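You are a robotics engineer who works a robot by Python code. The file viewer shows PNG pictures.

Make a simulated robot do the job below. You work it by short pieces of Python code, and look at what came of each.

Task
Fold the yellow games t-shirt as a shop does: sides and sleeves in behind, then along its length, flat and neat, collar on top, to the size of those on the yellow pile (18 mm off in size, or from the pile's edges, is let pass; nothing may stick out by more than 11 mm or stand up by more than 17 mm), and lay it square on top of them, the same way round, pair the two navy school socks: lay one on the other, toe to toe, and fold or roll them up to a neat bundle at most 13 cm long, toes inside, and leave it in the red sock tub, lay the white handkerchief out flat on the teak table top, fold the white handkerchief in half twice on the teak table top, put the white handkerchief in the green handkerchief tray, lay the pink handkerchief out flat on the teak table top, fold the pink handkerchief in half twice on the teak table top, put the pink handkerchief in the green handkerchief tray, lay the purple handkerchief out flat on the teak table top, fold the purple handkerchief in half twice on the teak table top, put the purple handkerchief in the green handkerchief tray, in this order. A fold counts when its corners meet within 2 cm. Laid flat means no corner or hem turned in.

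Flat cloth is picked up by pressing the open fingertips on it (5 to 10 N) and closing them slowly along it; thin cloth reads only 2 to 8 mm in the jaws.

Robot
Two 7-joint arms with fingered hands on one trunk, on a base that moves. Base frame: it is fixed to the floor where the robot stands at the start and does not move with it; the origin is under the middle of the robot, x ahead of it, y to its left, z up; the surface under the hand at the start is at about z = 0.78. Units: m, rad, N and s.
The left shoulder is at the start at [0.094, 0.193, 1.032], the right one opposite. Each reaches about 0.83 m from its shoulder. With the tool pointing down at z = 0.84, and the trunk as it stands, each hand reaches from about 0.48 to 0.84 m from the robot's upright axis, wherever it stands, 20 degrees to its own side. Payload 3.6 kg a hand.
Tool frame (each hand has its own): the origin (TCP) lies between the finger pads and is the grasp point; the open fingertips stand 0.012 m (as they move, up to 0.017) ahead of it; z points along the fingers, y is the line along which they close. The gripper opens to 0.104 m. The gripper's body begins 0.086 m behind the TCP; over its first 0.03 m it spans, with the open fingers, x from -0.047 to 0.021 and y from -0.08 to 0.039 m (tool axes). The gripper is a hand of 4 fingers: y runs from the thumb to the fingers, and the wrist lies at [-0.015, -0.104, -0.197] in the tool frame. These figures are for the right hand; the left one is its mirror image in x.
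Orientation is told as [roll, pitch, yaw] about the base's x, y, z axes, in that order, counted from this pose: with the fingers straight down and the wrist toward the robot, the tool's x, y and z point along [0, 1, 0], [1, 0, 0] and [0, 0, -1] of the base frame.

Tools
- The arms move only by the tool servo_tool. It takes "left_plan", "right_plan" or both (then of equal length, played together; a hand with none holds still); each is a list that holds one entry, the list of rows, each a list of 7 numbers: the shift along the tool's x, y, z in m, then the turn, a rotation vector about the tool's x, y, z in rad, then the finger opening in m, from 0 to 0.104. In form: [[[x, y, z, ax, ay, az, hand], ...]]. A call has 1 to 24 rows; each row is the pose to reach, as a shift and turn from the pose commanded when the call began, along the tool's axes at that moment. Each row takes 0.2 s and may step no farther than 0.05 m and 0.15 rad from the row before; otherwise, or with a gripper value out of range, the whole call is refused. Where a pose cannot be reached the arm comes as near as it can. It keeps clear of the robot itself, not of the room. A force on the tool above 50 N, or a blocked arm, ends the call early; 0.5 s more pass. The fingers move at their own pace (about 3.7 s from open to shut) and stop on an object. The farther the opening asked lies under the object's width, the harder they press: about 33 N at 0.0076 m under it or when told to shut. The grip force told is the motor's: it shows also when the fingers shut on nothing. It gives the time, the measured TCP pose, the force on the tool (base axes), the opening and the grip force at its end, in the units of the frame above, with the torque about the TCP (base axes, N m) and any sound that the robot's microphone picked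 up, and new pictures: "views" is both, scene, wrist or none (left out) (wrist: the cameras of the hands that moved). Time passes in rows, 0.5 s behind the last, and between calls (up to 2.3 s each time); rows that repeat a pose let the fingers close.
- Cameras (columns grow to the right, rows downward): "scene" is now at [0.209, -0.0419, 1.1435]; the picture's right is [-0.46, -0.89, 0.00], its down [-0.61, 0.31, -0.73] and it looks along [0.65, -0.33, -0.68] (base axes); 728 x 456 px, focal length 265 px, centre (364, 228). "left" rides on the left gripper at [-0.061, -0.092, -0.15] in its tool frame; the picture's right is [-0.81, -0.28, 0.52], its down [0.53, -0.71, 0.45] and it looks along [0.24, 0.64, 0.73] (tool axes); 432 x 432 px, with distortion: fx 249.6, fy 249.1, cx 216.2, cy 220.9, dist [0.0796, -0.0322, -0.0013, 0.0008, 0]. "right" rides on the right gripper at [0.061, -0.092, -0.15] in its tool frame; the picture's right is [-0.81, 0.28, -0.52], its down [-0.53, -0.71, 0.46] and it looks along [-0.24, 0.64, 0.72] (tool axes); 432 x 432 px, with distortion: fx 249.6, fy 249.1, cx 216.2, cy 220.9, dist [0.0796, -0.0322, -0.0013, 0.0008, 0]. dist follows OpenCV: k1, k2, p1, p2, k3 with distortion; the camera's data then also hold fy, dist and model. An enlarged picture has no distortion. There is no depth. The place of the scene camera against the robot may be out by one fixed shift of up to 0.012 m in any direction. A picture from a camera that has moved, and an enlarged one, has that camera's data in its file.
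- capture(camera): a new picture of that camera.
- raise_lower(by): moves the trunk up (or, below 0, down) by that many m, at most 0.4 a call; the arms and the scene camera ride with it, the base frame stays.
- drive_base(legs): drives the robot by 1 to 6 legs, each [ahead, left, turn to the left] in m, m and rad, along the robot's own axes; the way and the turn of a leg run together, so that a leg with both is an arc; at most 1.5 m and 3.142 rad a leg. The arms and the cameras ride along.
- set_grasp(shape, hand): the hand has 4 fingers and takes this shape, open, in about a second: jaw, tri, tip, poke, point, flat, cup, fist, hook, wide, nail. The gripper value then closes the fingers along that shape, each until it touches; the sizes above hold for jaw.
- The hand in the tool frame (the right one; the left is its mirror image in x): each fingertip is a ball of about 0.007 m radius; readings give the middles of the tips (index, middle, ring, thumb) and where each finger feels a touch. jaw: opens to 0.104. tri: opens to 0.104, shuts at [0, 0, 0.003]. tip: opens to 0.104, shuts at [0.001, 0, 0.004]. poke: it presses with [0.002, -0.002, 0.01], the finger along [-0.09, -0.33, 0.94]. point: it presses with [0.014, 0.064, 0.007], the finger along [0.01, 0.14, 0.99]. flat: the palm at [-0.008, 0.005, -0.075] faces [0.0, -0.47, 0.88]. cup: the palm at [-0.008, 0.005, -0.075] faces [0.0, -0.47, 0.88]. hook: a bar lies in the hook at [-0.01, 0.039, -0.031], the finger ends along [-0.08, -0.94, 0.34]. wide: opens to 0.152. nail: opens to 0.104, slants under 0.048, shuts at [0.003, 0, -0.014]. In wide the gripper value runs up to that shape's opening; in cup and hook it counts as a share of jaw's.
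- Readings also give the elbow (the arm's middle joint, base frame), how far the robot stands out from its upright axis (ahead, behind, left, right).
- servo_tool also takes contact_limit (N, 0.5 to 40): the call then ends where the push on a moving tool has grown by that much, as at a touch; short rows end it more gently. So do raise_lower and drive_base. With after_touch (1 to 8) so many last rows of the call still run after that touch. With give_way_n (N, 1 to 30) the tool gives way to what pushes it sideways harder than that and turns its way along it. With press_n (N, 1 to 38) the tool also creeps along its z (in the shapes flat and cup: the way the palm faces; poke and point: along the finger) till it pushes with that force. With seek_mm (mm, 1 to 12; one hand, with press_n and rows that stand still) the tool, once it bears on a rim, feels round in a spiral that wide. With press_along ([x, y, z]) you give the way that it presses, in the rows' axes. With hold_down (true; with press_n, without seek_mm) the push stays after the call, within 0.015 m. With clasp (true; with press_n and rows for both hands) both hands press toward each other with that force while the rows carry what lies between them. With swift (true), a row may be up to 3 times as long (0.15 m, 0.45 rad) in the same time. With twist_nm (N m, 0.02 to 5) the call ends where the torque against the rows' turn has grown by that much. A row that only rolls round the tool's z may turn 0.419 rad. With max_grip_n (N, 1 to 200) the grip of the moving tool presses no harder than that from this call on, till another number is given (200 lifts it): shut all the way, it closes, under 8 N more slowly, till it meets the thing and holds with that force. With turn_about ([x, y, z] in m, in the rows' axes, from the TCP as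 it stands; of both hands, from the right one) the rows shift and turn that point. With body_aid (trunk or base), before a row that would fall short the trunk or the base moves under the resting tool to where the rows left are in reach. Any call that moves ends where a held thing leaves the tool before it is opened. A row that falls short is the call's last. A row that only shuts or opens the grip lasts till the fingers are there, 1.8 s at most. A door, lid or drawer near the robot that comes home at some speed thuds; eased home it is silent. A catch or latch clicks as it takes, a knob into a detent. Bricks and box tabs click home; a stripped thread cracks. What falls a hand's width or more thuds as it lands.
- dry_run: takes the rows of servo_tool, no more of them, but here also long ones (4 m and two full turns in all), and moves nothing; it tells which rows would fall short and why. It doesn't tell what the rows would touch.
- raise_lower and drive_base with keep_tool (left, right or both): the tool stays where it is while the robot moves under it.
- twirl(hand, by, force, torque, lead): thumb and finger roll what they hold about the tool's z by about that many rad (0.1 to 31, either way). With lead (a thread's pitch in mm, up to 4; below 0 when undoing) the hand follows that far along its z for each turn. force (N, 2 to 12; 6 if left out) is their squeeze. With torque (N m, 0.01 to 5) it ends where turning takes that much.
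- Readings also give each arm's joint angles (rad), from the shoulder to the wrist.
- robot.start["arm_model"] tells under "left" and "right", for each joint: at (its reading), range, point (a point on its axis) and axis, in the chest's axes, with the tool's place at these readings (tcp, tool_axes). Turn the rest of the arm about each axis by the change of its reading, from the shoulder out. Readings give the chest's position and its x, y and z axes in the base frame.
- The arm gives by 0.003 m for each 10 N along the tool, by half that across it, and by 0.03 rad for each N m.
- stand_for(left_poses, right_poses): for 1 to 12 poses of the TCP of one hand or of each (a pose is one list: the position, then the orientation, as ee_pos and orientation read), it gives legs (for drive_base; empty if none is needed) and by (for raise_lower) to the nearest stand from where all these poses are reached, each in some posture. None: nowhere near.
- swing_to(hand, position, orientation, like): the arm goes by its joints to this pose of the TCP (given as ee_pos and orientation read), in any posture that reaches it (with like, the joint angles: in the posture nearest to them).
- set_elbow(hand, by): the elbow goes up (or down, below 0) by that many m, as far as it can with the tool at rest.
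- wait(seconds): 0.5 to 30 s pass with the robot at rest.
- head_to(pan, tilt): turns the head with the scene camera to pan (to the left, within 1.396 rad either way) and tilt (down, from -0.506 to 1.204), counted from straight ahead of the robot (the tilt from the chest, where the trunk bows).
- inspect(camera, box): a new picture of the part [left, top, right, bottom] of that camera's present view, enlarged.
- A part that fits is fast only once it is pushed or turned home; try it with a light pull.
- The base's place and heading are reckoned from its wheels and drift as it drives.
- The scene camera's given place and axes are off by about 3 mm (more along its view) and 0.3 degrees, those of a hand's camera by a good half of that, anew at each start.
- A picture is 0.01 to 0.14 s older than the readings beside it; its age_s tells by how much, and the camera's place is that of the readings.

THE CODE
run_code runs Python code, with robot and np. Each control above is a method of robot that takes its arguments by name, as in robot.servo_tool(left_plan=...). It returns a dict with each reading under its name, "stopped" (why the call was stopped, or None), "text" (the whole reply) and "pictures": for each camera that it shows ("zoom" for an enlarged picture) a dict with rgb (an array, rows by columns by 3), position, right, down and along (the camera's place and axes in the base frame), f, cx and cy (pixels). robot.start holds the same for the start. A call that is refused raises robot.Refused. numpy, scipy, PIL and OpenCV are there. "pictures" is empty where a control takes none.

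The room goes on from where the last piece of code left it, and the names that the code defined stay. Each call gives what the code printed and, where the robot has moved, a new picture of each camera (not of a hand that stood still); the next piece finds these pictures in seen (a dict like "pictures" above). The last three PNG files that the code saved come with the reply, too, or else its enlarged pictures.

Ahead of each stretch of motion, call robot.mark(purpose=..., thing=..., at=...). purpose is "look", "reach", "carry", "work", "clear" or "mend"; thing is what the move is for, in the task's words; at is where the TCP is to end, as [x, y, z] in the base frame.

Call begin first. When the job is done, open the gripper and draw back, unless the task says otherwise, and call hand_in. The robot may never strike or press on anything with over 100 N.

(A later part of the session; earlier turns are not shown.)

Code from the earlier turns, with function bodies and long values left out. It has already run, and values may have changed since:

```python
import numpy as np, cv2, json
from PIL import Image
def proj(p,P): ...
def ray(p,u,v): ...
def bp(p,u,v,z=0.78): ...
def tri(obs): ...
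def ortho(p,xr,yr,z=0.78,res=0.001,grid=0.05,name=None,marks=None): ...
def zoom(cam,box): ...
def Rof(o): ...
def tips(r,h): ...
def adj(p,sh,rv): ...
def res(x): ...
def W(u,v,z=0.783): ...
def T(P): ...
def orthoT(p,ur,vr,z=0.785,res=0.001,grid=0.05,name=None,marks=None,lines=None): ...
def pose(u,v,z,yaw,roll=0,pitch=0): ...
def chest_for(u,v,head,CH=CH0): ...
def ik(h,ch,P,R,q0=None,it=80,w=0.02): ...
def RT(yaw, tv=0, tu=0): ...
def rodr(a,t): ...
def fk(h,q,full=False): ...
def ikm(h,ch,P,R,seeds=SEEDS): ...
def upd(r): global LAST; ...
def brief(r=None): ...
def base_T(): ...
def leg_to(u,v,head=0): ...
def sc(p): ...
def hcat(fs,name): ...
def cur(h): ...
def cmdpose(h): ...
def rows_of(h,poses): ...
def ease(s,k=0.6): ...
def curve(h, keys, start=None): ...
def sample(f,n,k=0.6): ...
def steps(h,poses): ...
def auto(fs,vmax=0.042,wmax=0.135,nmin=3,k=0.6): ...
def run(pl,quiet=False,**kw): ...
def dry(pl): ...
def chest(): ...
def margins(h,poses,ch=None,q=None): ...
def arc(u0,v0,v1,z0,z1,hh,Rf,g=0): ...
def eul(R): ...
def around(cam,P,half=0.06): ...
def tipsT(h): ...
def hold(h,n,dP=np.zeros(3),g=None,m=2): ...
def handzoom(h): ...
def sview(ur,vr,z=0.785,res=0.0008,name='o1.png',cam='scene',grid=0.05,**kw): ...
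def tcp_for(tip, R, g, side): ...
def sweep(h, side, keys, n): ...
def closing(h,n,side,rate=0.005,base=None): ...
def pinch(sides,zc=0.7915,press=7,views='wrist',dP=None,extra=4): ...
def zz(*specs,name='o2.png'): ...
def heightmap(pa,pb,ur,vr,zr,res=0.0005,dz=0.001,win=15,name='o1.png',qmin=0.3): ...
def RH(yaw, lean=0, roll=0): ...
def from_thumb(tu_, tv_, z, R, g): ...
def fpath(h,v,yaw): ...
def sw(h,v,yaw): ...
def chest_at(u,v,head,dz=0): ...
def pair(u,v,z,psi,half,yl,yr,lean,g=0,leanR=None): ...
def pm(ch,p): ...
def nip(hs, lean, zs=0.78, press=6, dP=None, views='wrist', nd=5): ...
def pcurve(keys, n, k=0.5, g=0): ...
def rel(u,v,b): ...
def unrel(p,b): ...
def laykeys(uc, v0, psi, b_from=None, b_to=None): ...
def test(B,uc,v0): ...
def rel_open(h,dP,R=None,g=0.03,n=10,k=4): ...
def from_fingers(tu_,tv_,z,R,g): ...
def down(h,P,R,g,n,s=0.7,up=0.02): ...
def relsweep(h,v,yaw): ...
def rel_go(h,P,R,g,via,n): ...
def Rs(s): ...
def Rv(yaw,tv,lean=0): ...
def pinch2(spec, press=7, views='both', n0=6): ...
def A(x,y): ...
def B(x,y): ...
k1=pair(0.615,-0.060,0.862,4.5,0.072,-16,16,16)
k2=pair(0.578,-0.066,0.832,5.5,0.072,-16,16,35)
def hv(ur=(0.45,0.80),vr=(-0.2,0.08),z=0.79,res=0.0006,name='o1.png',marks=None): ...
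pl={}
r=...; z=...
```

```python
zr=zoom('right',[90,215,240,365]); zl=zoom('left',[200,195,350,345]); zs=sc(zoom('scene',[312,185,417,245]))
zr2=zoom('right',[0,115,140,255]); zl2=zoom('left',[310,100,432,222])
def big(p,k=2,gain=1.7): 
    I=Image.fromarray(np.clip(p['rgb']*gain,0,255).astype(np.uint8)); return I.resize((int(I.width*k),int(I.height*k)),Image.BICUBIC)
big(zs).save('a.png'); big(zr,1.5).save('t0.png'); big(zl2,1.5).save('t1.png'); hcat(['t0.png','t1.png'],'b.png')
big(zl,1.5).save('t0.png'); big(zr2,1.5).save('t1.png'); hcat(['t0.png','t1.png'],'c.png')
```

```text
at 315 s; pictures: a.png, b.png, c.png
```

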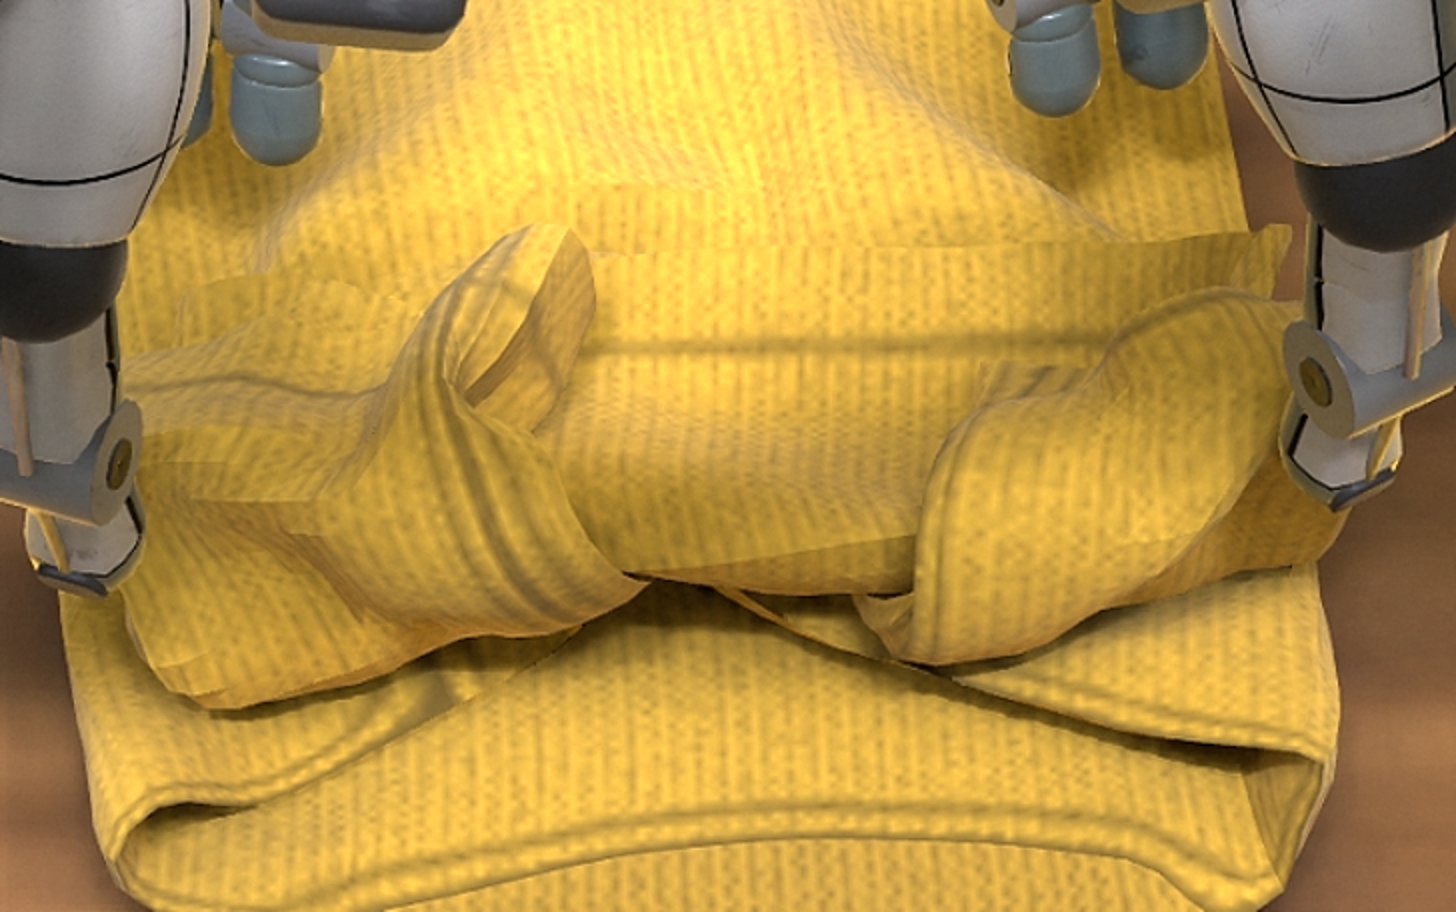

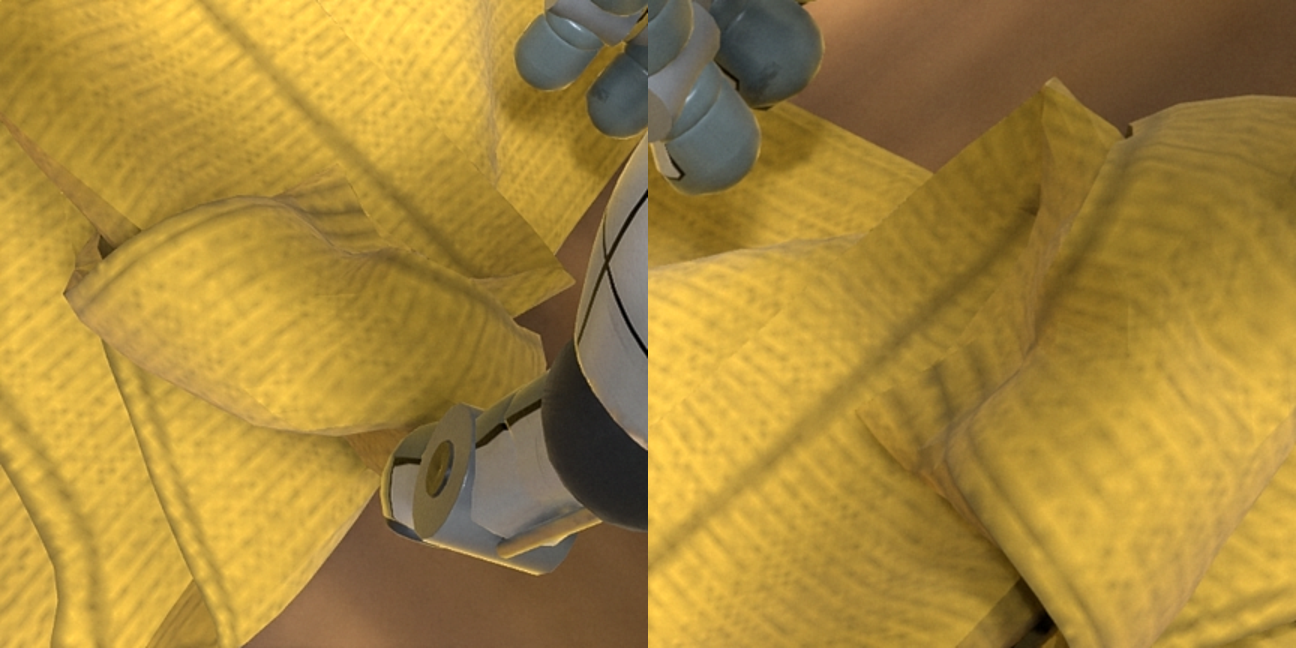

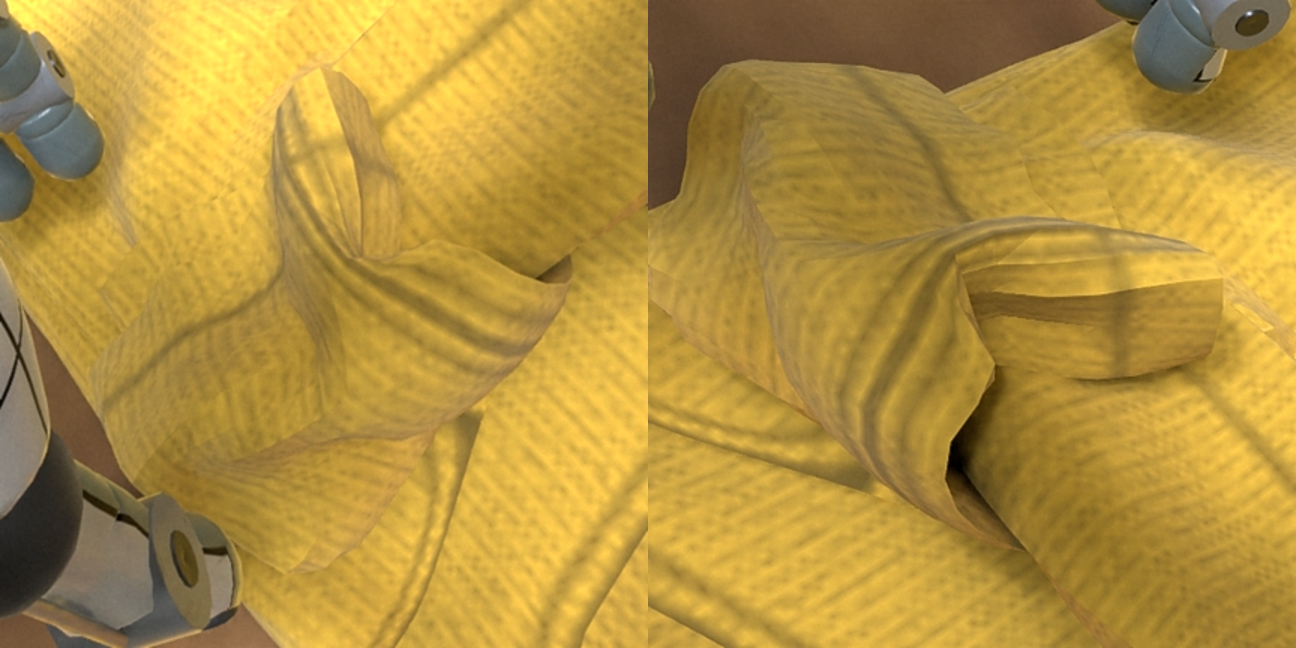

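```python
S=lambda x,y:(zs,x/2,y/2); R1=lambda x,y:(zr,x/1.5,y/1.5); L2=lambda x,y:(zl2,(x-648)/1.5,y/1.5); L1=lambda x,y:(zl,x/1.5,y/1.5); R2=lambda x,y:(zr2,(x-648)/1.5,y/1.5)
for n,obs in dict(rcorner=[S(1290,226),R1(573,283),L2(1053,78)],rc2=[R1(573,283),L2(1053,78)],rflapc=[S(985,362),R1(347,178),L2(858,412)],rroll=[S(905,660),R1(66,293)],rk=[S(1115,342),R1(352,250),L2(1030,350)],lflapc=[S(570,226),L1(330,67),R2(1222,280)],lc=[S(182,298),L1(102,290)],lkink=[S(455,388),L1(358,257),R2(958,257)],lloop=[S(215,708),L1(295,572)],lfl=[S(648,582),L1(570,282),R2(950,485)]).items():
    X,e=tri(obs); print(n,np.round(T(X),4),np.round(e,4))
print(np.round(tipsT('left'),4),np.round(tipsT('right'),4))
```

```text
rcorner [ 0.5914 -0.1527  0.8336] [0.0036 0.0015 0.0021]
rc2 [ 0.5904 -0.1517  0.8323] [0.0004 0.0004]
rflapc [ 0.583  -0.1106  0.8147] [0.003  0.0011 0.0027]
rroll [ 0.533  -0.0972  0.8136] [0.0011 0.0011]
rk [ 0.5626 -0.1218  0.8369] [0.0077 0.0021 0.0057]
lflapc [ 0.5757 -0.0522  0.8513] [0.0023 0.0025 0.0007]
lc [0.5779 0.0017 0.8381] [0.0005 0.0005]
lkink [ 0.5455 -0.0371  0.8542] [0.0013 0.002  0.0009]
lloop [0.5312 0.0014 0.8073] [0.0044 0.0044]
lfl [ 0.5324 -0.058   0.8336] [0.0056 0.0027 0.0036]
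[[ 0.6092 -0.0062  0.8356]
 [ 0.6134  0.0108  0.8346]
 [ 0.6162  0.0271  0.8402]
 [ 0.5314  0.0139  0.8371]] [[ 0.6184 -0.1206  0.8358]
 [ 0.6261 -0.1363  0.8363]
 [ 0.6314 -0.151   0.8405]
 [ 0.5469 -0.1532  0.8364]]
at 315 s; pictures: none, as the robot has not moved
```

```python
pl={}
for h,yaw,(uf,vf,zf) in (('left',-8,(0.600,0.001,0.808)),('right',15,(0.610,-0.136,0.806))):
    P,R=cur(h); g=0.066; t0=P+R@np.array([0,(g+0.014)/2,0.0035])
    f=curve(h,[(0.6,W(uf+0.012,vf,zf+0.005),RH(yaw,-15),g),(1,W(uf,vf,zf),RH(yaw,-21),g)],start=(t0,R,g))
    rows=[]
    for i in range(6):
        p,R_,g_=f(ease((i+1)/6,0.3)); rows.append((tcp_for(p,R_,g_,1),R_,g_))
    pl[h]=rows; print(h,steps(h,rows),margins(h,rows),np.round([T(p+R_@np.array([0,-(g_+0.014)/2,0.0035])) for p,R_,g_ in rows[1::2]],3))
r=dry(pl)
if r['text'].startswith('every'):
    robot.mark(purpose='reach',thing='yellow games t-shirt',at=list(pl['right'][-1][0]))
    r=run(pl,views='both')
    z=zoom('scene',[290,160,440,265]); Image.fromarray(z['rgb']).save('o3.png')
    zz(('right',[0,100,290,390]),('left',[142,100,432,390]))
```

```text
left (np.float64(0.005146917250290362), np.float64(0.08441729227442389)) [0.6, 0.67, 0.67, 0.64, 0.62, 0.61] [[0.534 0.013 0.832]
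 [0.535 0.012 0.834]
 [0.526 0.011 0.837]]
right (np.float64(0.006396891533093758), np.float64(0.08858554715777336)) [0.68, 0.75, 0.71, 0.67, 0.64, 0.63] [[ 0.547 -0.157  0.831]
 [ 0.547 -0.156  0.832]
 [ 0.538 -0.155  0.835]]
every row is in reach
left fingertips at the last pose, as now bent (base frame): [[0.575, -0.165, 0.808], [0.583, -0.15, 0.808], [0.591, -0.135, 0.811], [0.509, -0.13, 0.838]]
right fingertips at the last pose, as now bent (base frame): [[0.551, -0.289, 0.805], [0.551, -0.307, 0.805], [0.552, -0.323, 0.809], [0.476, -0.295, 0.835]]
t 316.6 stopped None
  left T [0.5645 0.0063 0.8258] ori [ 0.  20.9 -8. ] F [0.2, 0.0, -0.1] open 0.0658 grip 0.1 q [2.103, 0.574, -1.712, 1.655, 1.292, -1.257, 1.004]
  right T [ 0.5754 -0.1455  0.8231] ori [ 0.3 21.  15.2] F [0.2, -0.3, 0.2] open 0.0662 grip 0.0 q [1.976, 0.534, -1.538, 1.574, 1.236, -1.323, 0.805]
  > left joints allow a turn about the tool's z of: [1.92, -0.698]
  > right joints allow a turn about the tool's z of: [0.698, -1.571]
  err left [0.0002 0.0003 0.0002] 0.002
  err right [ 0.0003 -0.0002 -0.0005] 0.005
at 317 s; pictures: scene, right, left, o3.png, o2.png
```

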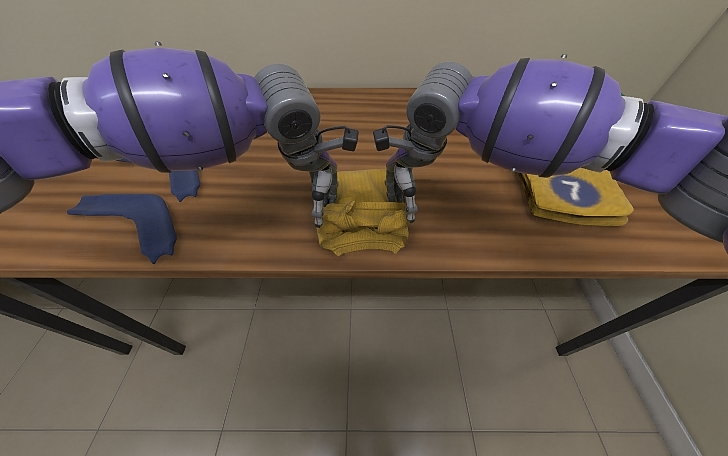

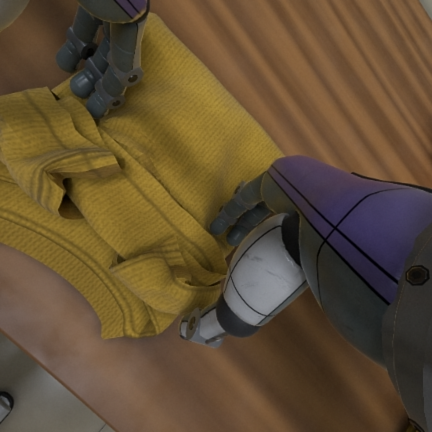

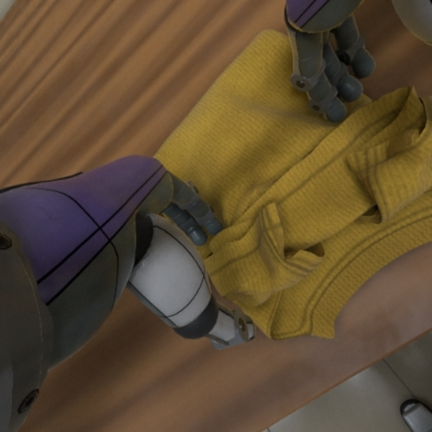

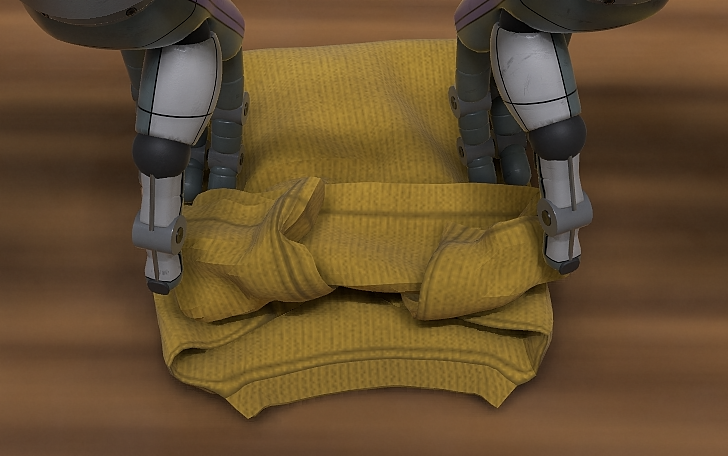

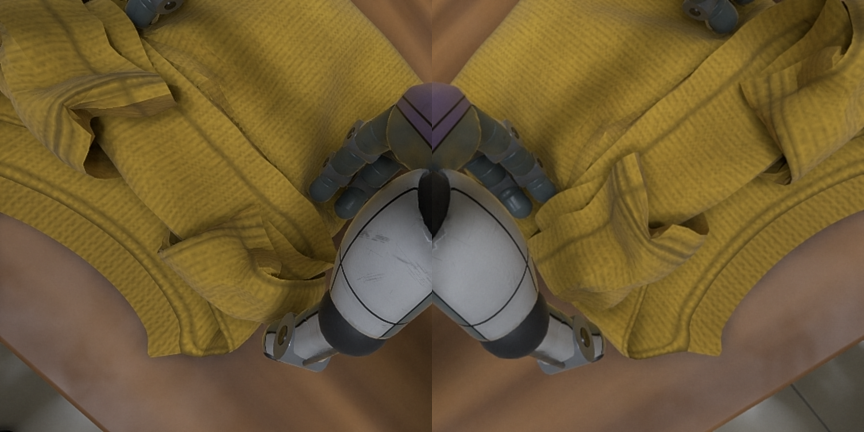

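```python
zr=zoom('right',[160,190,270,320]); zl=zoom('left',[165,190,275,320]); zr2=zoom('right',[20,50,140,170]); zl2=zoom('left',[302,55,432,185])
big(zr,1.5).save('t0.png'); big(zl2,1.5).save('t1.png'); hcat(['t0.png','t1.png'],'b.png')
big(zl,1.5).save('t0.png'); big(zr2,1.5).save('t1.png'); hcat(['t0.png','t1.png'],'c.png')
```

```text
at 317 s; pictures: b.png, c.png
```

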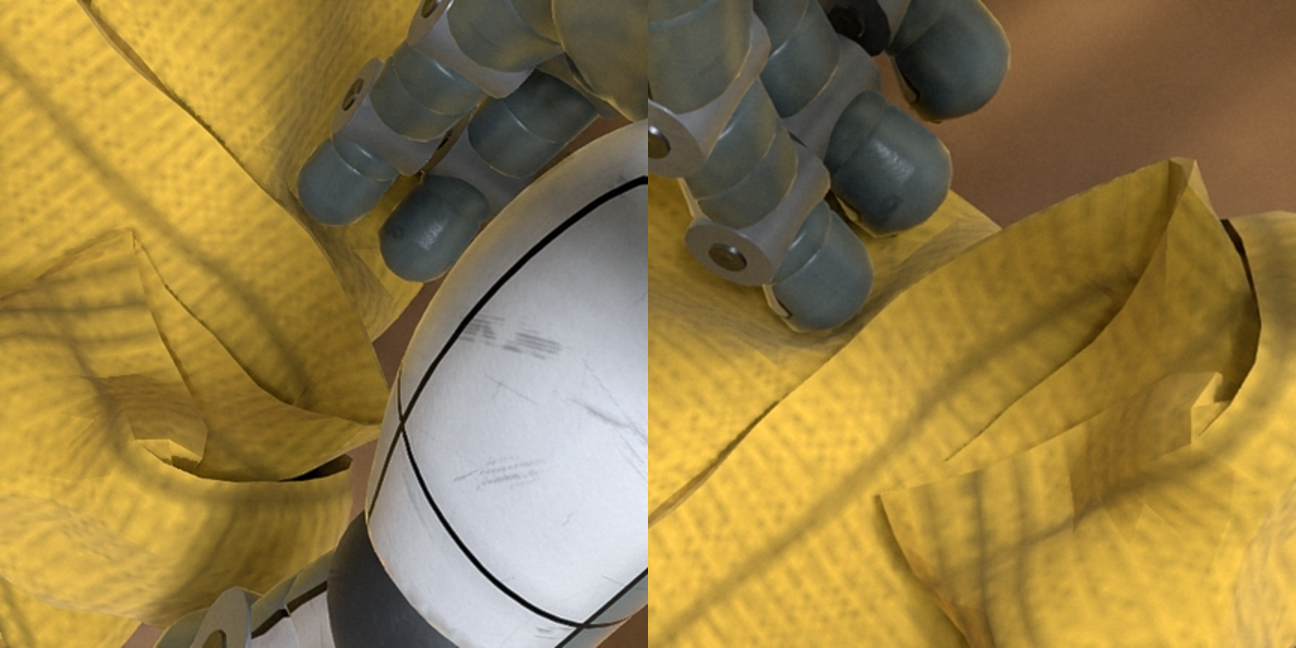

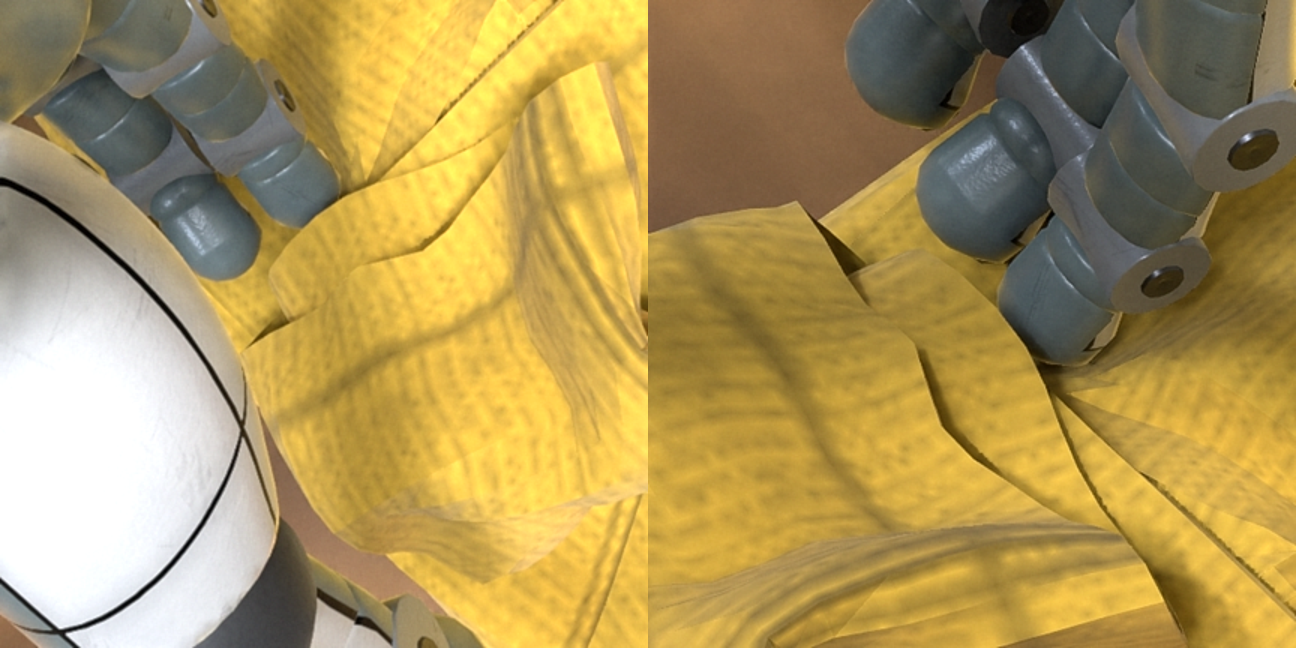

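```python
for n,obs in dict(lc=[L1(272,272),R2(915,248)],lfc=[L1(243,352),R2(797,202)],lx=[L1(368,183),R2(1052,395)],rc=[R1(388,425),L2(1172,158)],rfc=[R1(133,230),L2(876,495)]).items():
    X,e=tri(obs); print(n,np.round(T(X),4),np.round(e,4))
print(np.round(tipsT('left'),4),np.round(tipsT('right'),4))
```

```text
lc [0.5863 0.0011 0.825 ] [0.0007 0.0007]
lfc [0.5801 0.0125 0.8236] [0.0007 0.0007]
lx [ 0.5892 -0.0176  0.8177] [0.0001 0.0001]
rc [ 0.579  -0.1543  0.8311] [0. 0.]
rfc [ 0.5757 -0.1106  0.8143] [0.0006 0.0006]
[[ 0.5991 -0.0051  0.8087]
 [ 0.6012  0.0125  0.8069]
 [ 0.6054  0.0287  0.8122]
 [ 0.5253  0.0117  0.8382]] [[ 0.6092 -0.1301  0.8049]
 [ 0.6136 -0.1473  0.8049]
 [ 0.6192 -0.1621  0.8087]
 [ 0.5388 -0.1567  0.8351]]
at 317 s; pictures: none, as the robot has not moved
```

```python
pl={}
for h,yaw,(uf,vf,zf) in (('left',-9,(0.560,-0.005,0.817)),('right',17,(0.560,-0.135,0.814))):
    P,R=cur(h); g=0.066; t0=P+R@np.array([0,(g+0.014)/2,0.0035])
    f=curve(h,[(0.25,W((T(t0)[0]+uf)/2,(T(t0)[1]+vf)/2,T(t0)[2]+0.002),RH(yaw,-29),0.05),(0.5,W(uf,vf,zf),RH(yaw,-36),0.032),(1,W(uf-0.004,vf,zf+0.005),RH(yaw,-36),-0.006)],start=(t0,R,g))
    rows=[]
    for i in range(16):
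        p,R_,g_=f((i+1)/16); rows.append((tcp_for(p,R_,max(g_,0.004),1),R_,g_ if g_>0.0125 else 0.0))
    pl[h]=rows; print(h,steps(h,rows),margins(h,rows)[::3])
r=dry(pl)
if r['text'].startswith('every'):
    robot.mark(purpose='reach',thing='yellow games t-shirt',at=list(pl['right'][-1][0]))
    r=run(pl,views='both')
    z=zoom('scene',[290,160,440,265]); Image.fromarray(z['rgb']).save('o3.png')
    zz(('right',[0,60,290,350]),('left',[142,60,432,350]))
```

```text
left (np.float64(0.004366032507333554), np.float64(0.03555155102160081)) [0.65, 0.56, 0.52, 0.51, 0.51, 0.51]
right (np.float64(0.005809204240279704), np.float64(0.03579977952278536)) [0.64, 0.57, 0.52, 0.52, 0.52, 0.52]
every row is in reach
left fingertips at the last pose, as now bent (base frame): [[0.554, -0.17, 0.803], [0.561, -0.155, 0.803], [0.57, -0.14, 0.806], [0.498, -0.138, 0.852]]
right fingertips at the last pose, as now bent (base frame): [[0.524, -0.272, 0.8], [0.524, -0.29, 0.8], [0.527, -0.306, 0.804], [0.459, -0.281, 0.849]]
t 320.4 stopped None
  left T [ 0.551  -0.0043  0.8307] ori [-2.  37.1 -9.9] F [0.9, 0.5, 0.1] open 0.0 grip 0.1 q [2.089, 0.442, -1.679, 1.379, 1.576, -1.419, 0.789]
  right T [ 0.5502 -0.1355  0.8263] ori [ 1.1 34.6 17.9] F [-0.5, 0.2, 0.3] open 0.0034 grip 33.0 q [1.981, 0.422, -1.52, 1.405, 1.421, -1.492, 0.679]
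  > left joints allow a turn about the tool's z of: [1.396, -0.175]
  > right joints allow a turn about the tool's z of: [0.175, -1.396]
  err left [ 0.0001 -0.0001  0.0006] 0.035
  err right [-0.0008  0.001  -0.0008] 0.029
at 321 s; pictures: scene, right, left, o3.png, o2.png
```

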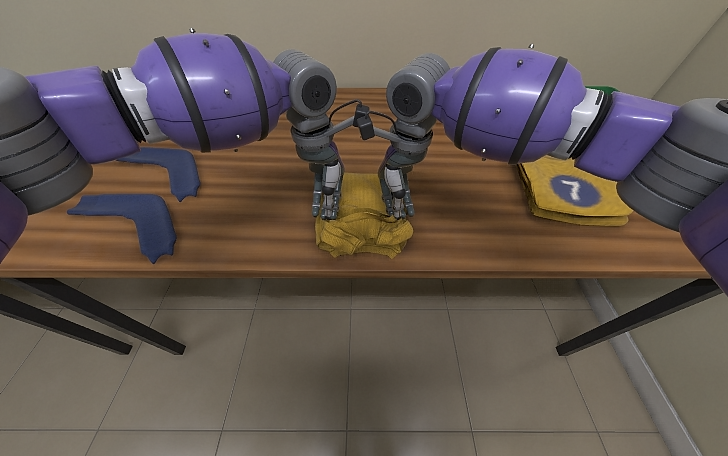

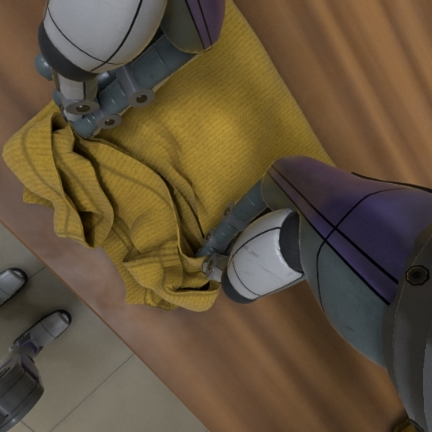

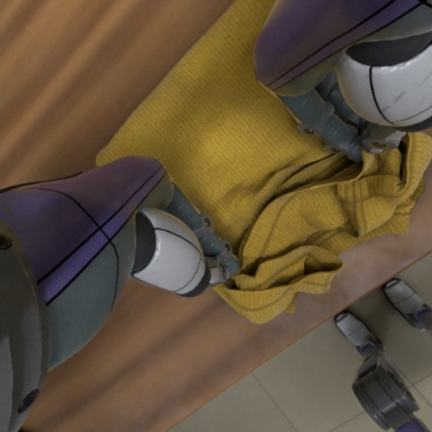

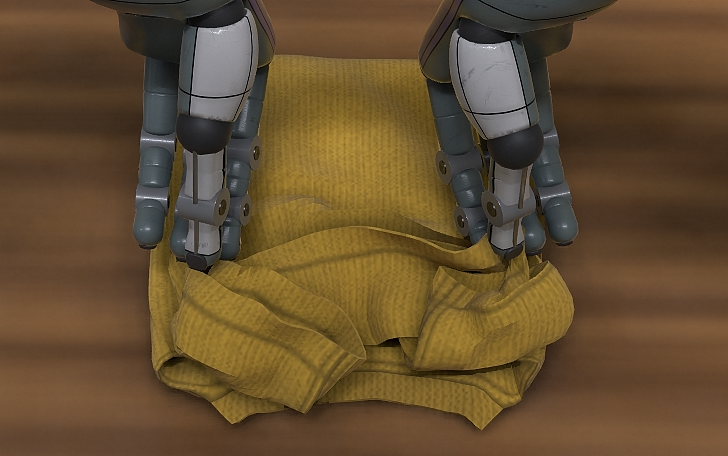

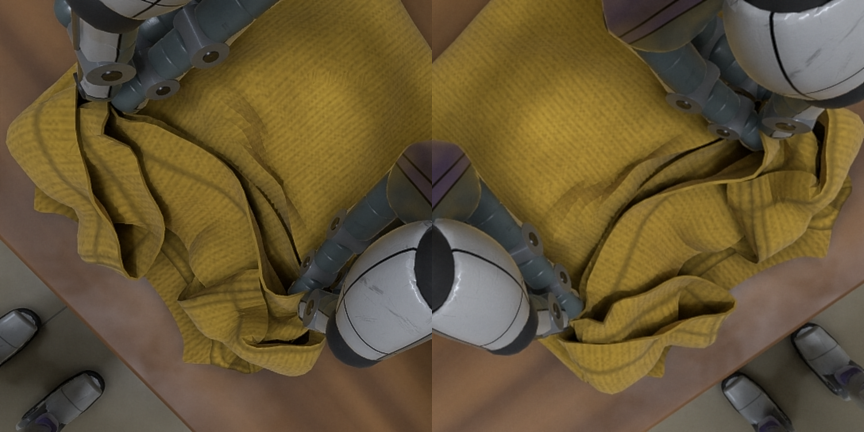

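```python
hv(z=0.80)
zr=zoom('right',[0,90,240,330]); zl=zoom('left',[192,100,432,340]); zs=sc(zoom('scene',[305,200,425,270]))
big(zs).save('a.png'); big(zl,1.7).save('t0.png'); big(zr,1.7).save('t1.png'); hcat(['t0.png','t1.png'],'b.png')
print(np.round(tipsT('left'),4),np.round(tipsT('right'),4))
```

```text
[[ 0.5488 -0.0109  0.8265]
 [ 0.5517  0.0067  0.8261]
 [ 0.5551  0.0227  0.8304]
 [ 0.5419 -0.0033  0.8321]] [[ 0.5524 -0.1286  0.8188]
 [ 0.5572 -0.1456  0.8205]
 [ 0.562  -0.1614  0.8229]
 [ 0.5513 -0.1348  0.8271]]
at 325 s; pictures: o1.png, a.png, b.png
```

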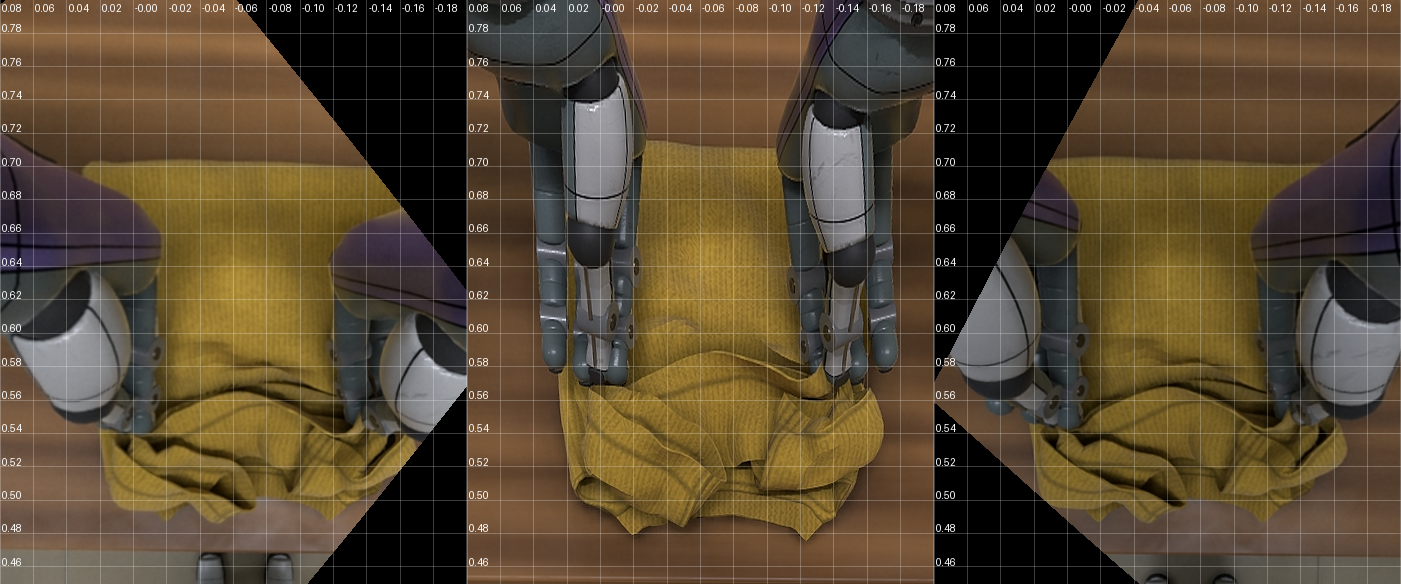

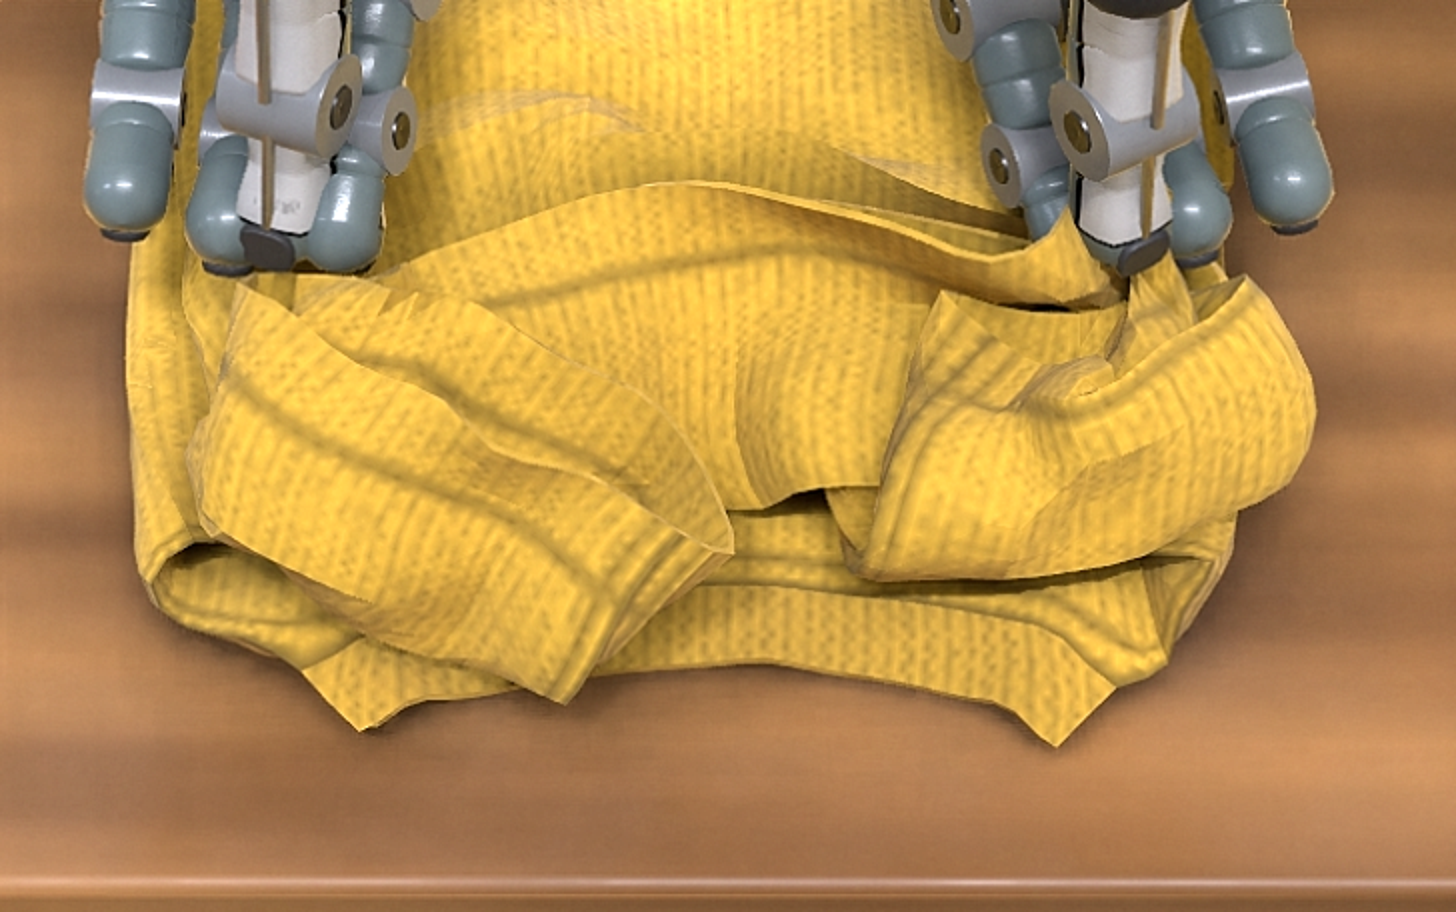

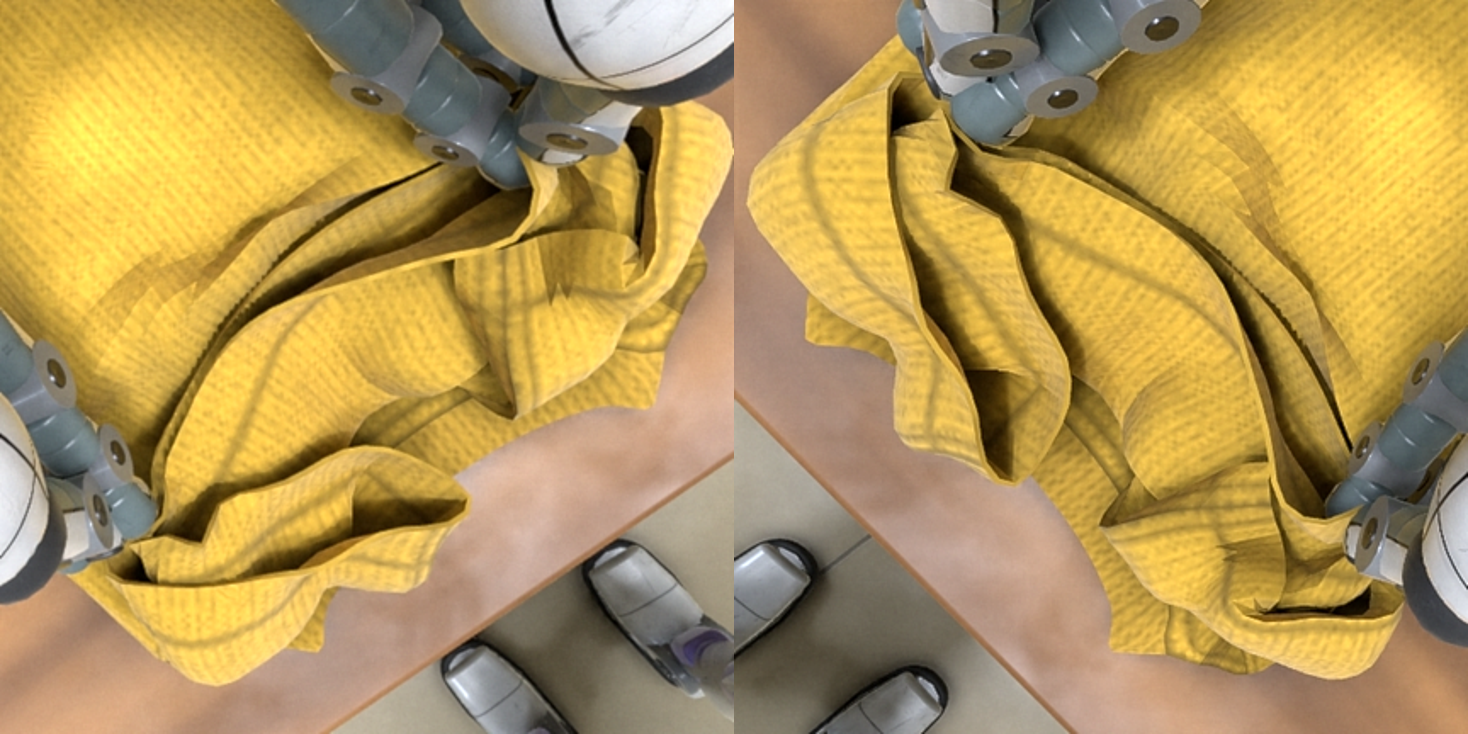

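```python
pl={}
for h,yaw,(uf,vf,zf) in (('left',-12,(0.554,-0.012,0.819)),('right',18,(0.558,-0.128,0.818))):
    P,R=cur(h); t0=P+R@np.array([0,0.0075,0.0035])
    f=curve(h,[(0.55,W((T(t0)[0]+uf)/2+0.003,(T(t0)[1]+vf)/2,zf+0.002),RH(yaw,-26),0.058),(1,W(uf,vf,zf),RH(yaw,0),0.062)],start=(t0,R,0.003))
    rows=[]
    for i in range(15):
        p,R_,g_=f((i+1)/15); rows.append((tcp_for(p,R_,g_,1),R_,max(g_,0.013)))
    pl[h]=rows; print(h,steps(h,rows),margins(h,rows)[::3])
r=dry(pl)
if r['text'].startswith('every'):
    robot.mark(purpose='mend',thing='yellow games t-shirt',at=list(pl['right'][-1][0]))
    r=run(pl,views='both')
    z=zoom('scene',[290,170,440,275]); Image.fromarray(z['rgb']).save('o3.png')
    zz(('right',[0,80,310,390]),('left',[122,80,432,390]))
    print(np.round(tipsT('left'),4),np.round(tipsT('right'),4))
```

```text
left (np.float64(0.003689486623394336), np.float64(0.06722749711385573)) [0.56, 0.55, 0.57, 0.62, 0.46]
right (np.float64(0.003734766961751458), np.float64(0.06722749711385578)) [0.53, 0.56, 0.58, 0.64, 0.49]
every row is in reach
left fingertips at the last pose, as now bent (base frame): [[0.494, -0.149, 0.818], [0.503, -0.133, 0.817], [0.509, -0.119, 0.822], [0.499, -0.141, 0.82]]
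right fingertips at the last pose, as now bent (base frame): [[0.474, -0.268, 0.818], [0.47, -0.286, 0.821], [0.468, -0.303, 0.823], [0.468, -0.274, 0.824]]
t 330.6 stopped None
  left T [ 0.5165 -0.0037  0.8214] ori [  1.6  -1.1 -12.4] F [-0.3, -0.2, 0.2] open 0.0617 grip 0.0 q [2.079, 0.728, -1.826, 2.164, 0.688, -1.223, 1.438]
  right T [ 0.5221 -0.1406  0.8228] ori [-1.   1.6 17.4] F [-0.1, -0.3, 0.1] open 0.0635 grip 0.1 q [1.908, 0.742, -1.595, 2.103, 0.763, -1.243, 1.175]
  > left joints allow a turn about the tool's z of: [0.873, -0.873]
  > right joints allow a turn about the tool's z of: [1.92, -3.665]
  err left [-0.0003  0.0004 -0.0011] 0.035
  err right [ 0.0003 -0.0008  0.0013] 0.034
[[ 0.5522 -0.0177  0.8177]
 [ 0.5561 -0.0014  0.8186]
 [ 0.5594  0.0155  0.8233]
 [ 0.4778  0.0044  0.8174]] [[ 0.5568 -0.1231  0.8178]
 [ 0.5614 -0.1398  0.8177]
 [ 0.5672 -0.1553  0.8223]
 [ 0.4842 -0.1523  0.8204]]
at 331 s; pictures: scene, right, left, o3.png, o2.png
```

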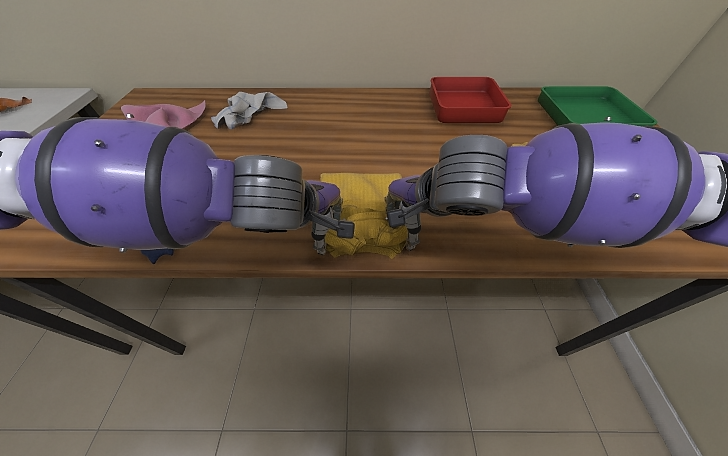

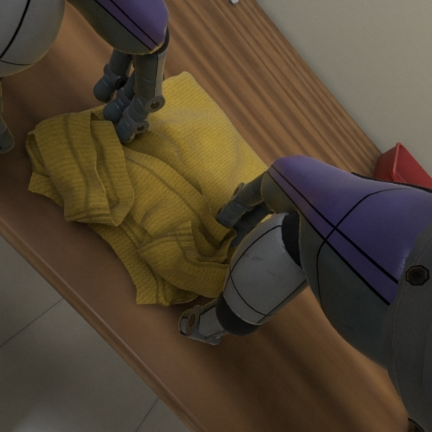

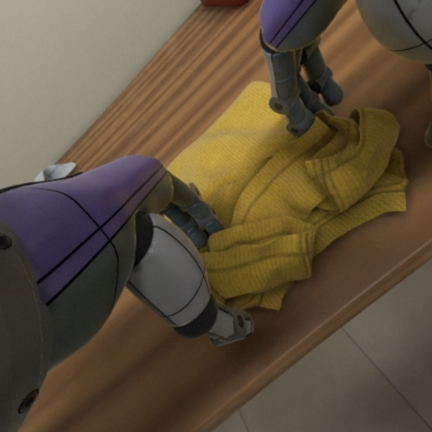

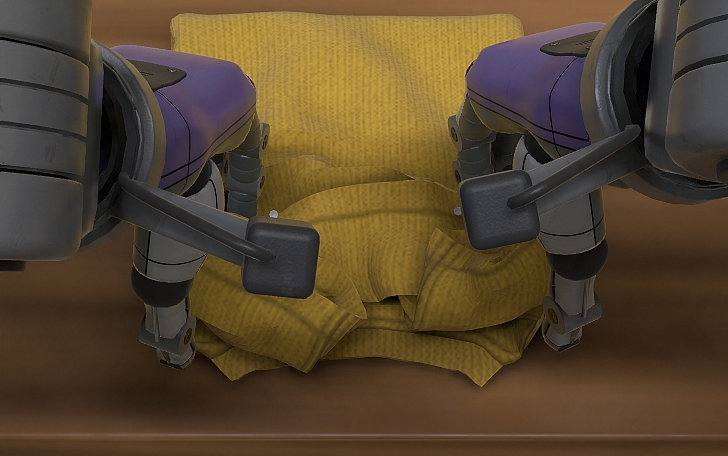

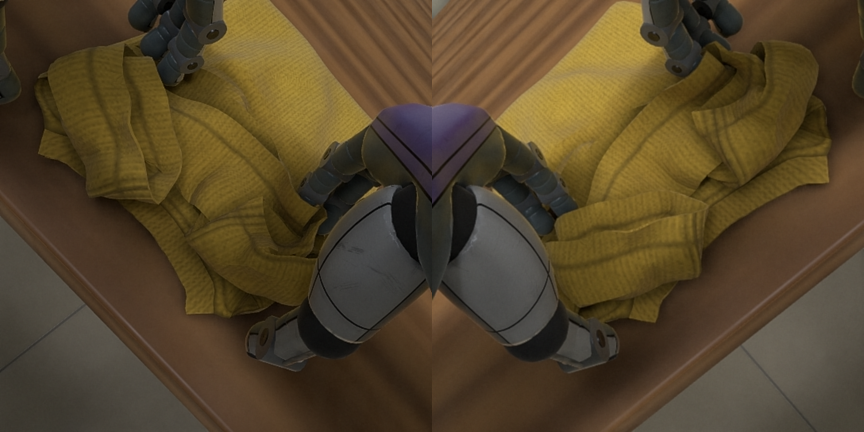

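```python
zr=zoom('right',[130,185,280,345]); zl=zoom('left',[155,185,305,345]); zr2=zoom('right',[0,70,160,230]); zl2=zoom('left',[272,70,432,230])
big(zr,1.5).save('t0.png'); big(zl2,1.5).save('t1.png'); hcat(['t0.png','t1.png'],'b.png')
big(zl,1.5).save('t0.png'); big(zr2,1.5).save('t1.png'); hcat(['t0.png','t1.png'],'c.png')
```

```text
at 331 s; pictures: b.png, c.png
```

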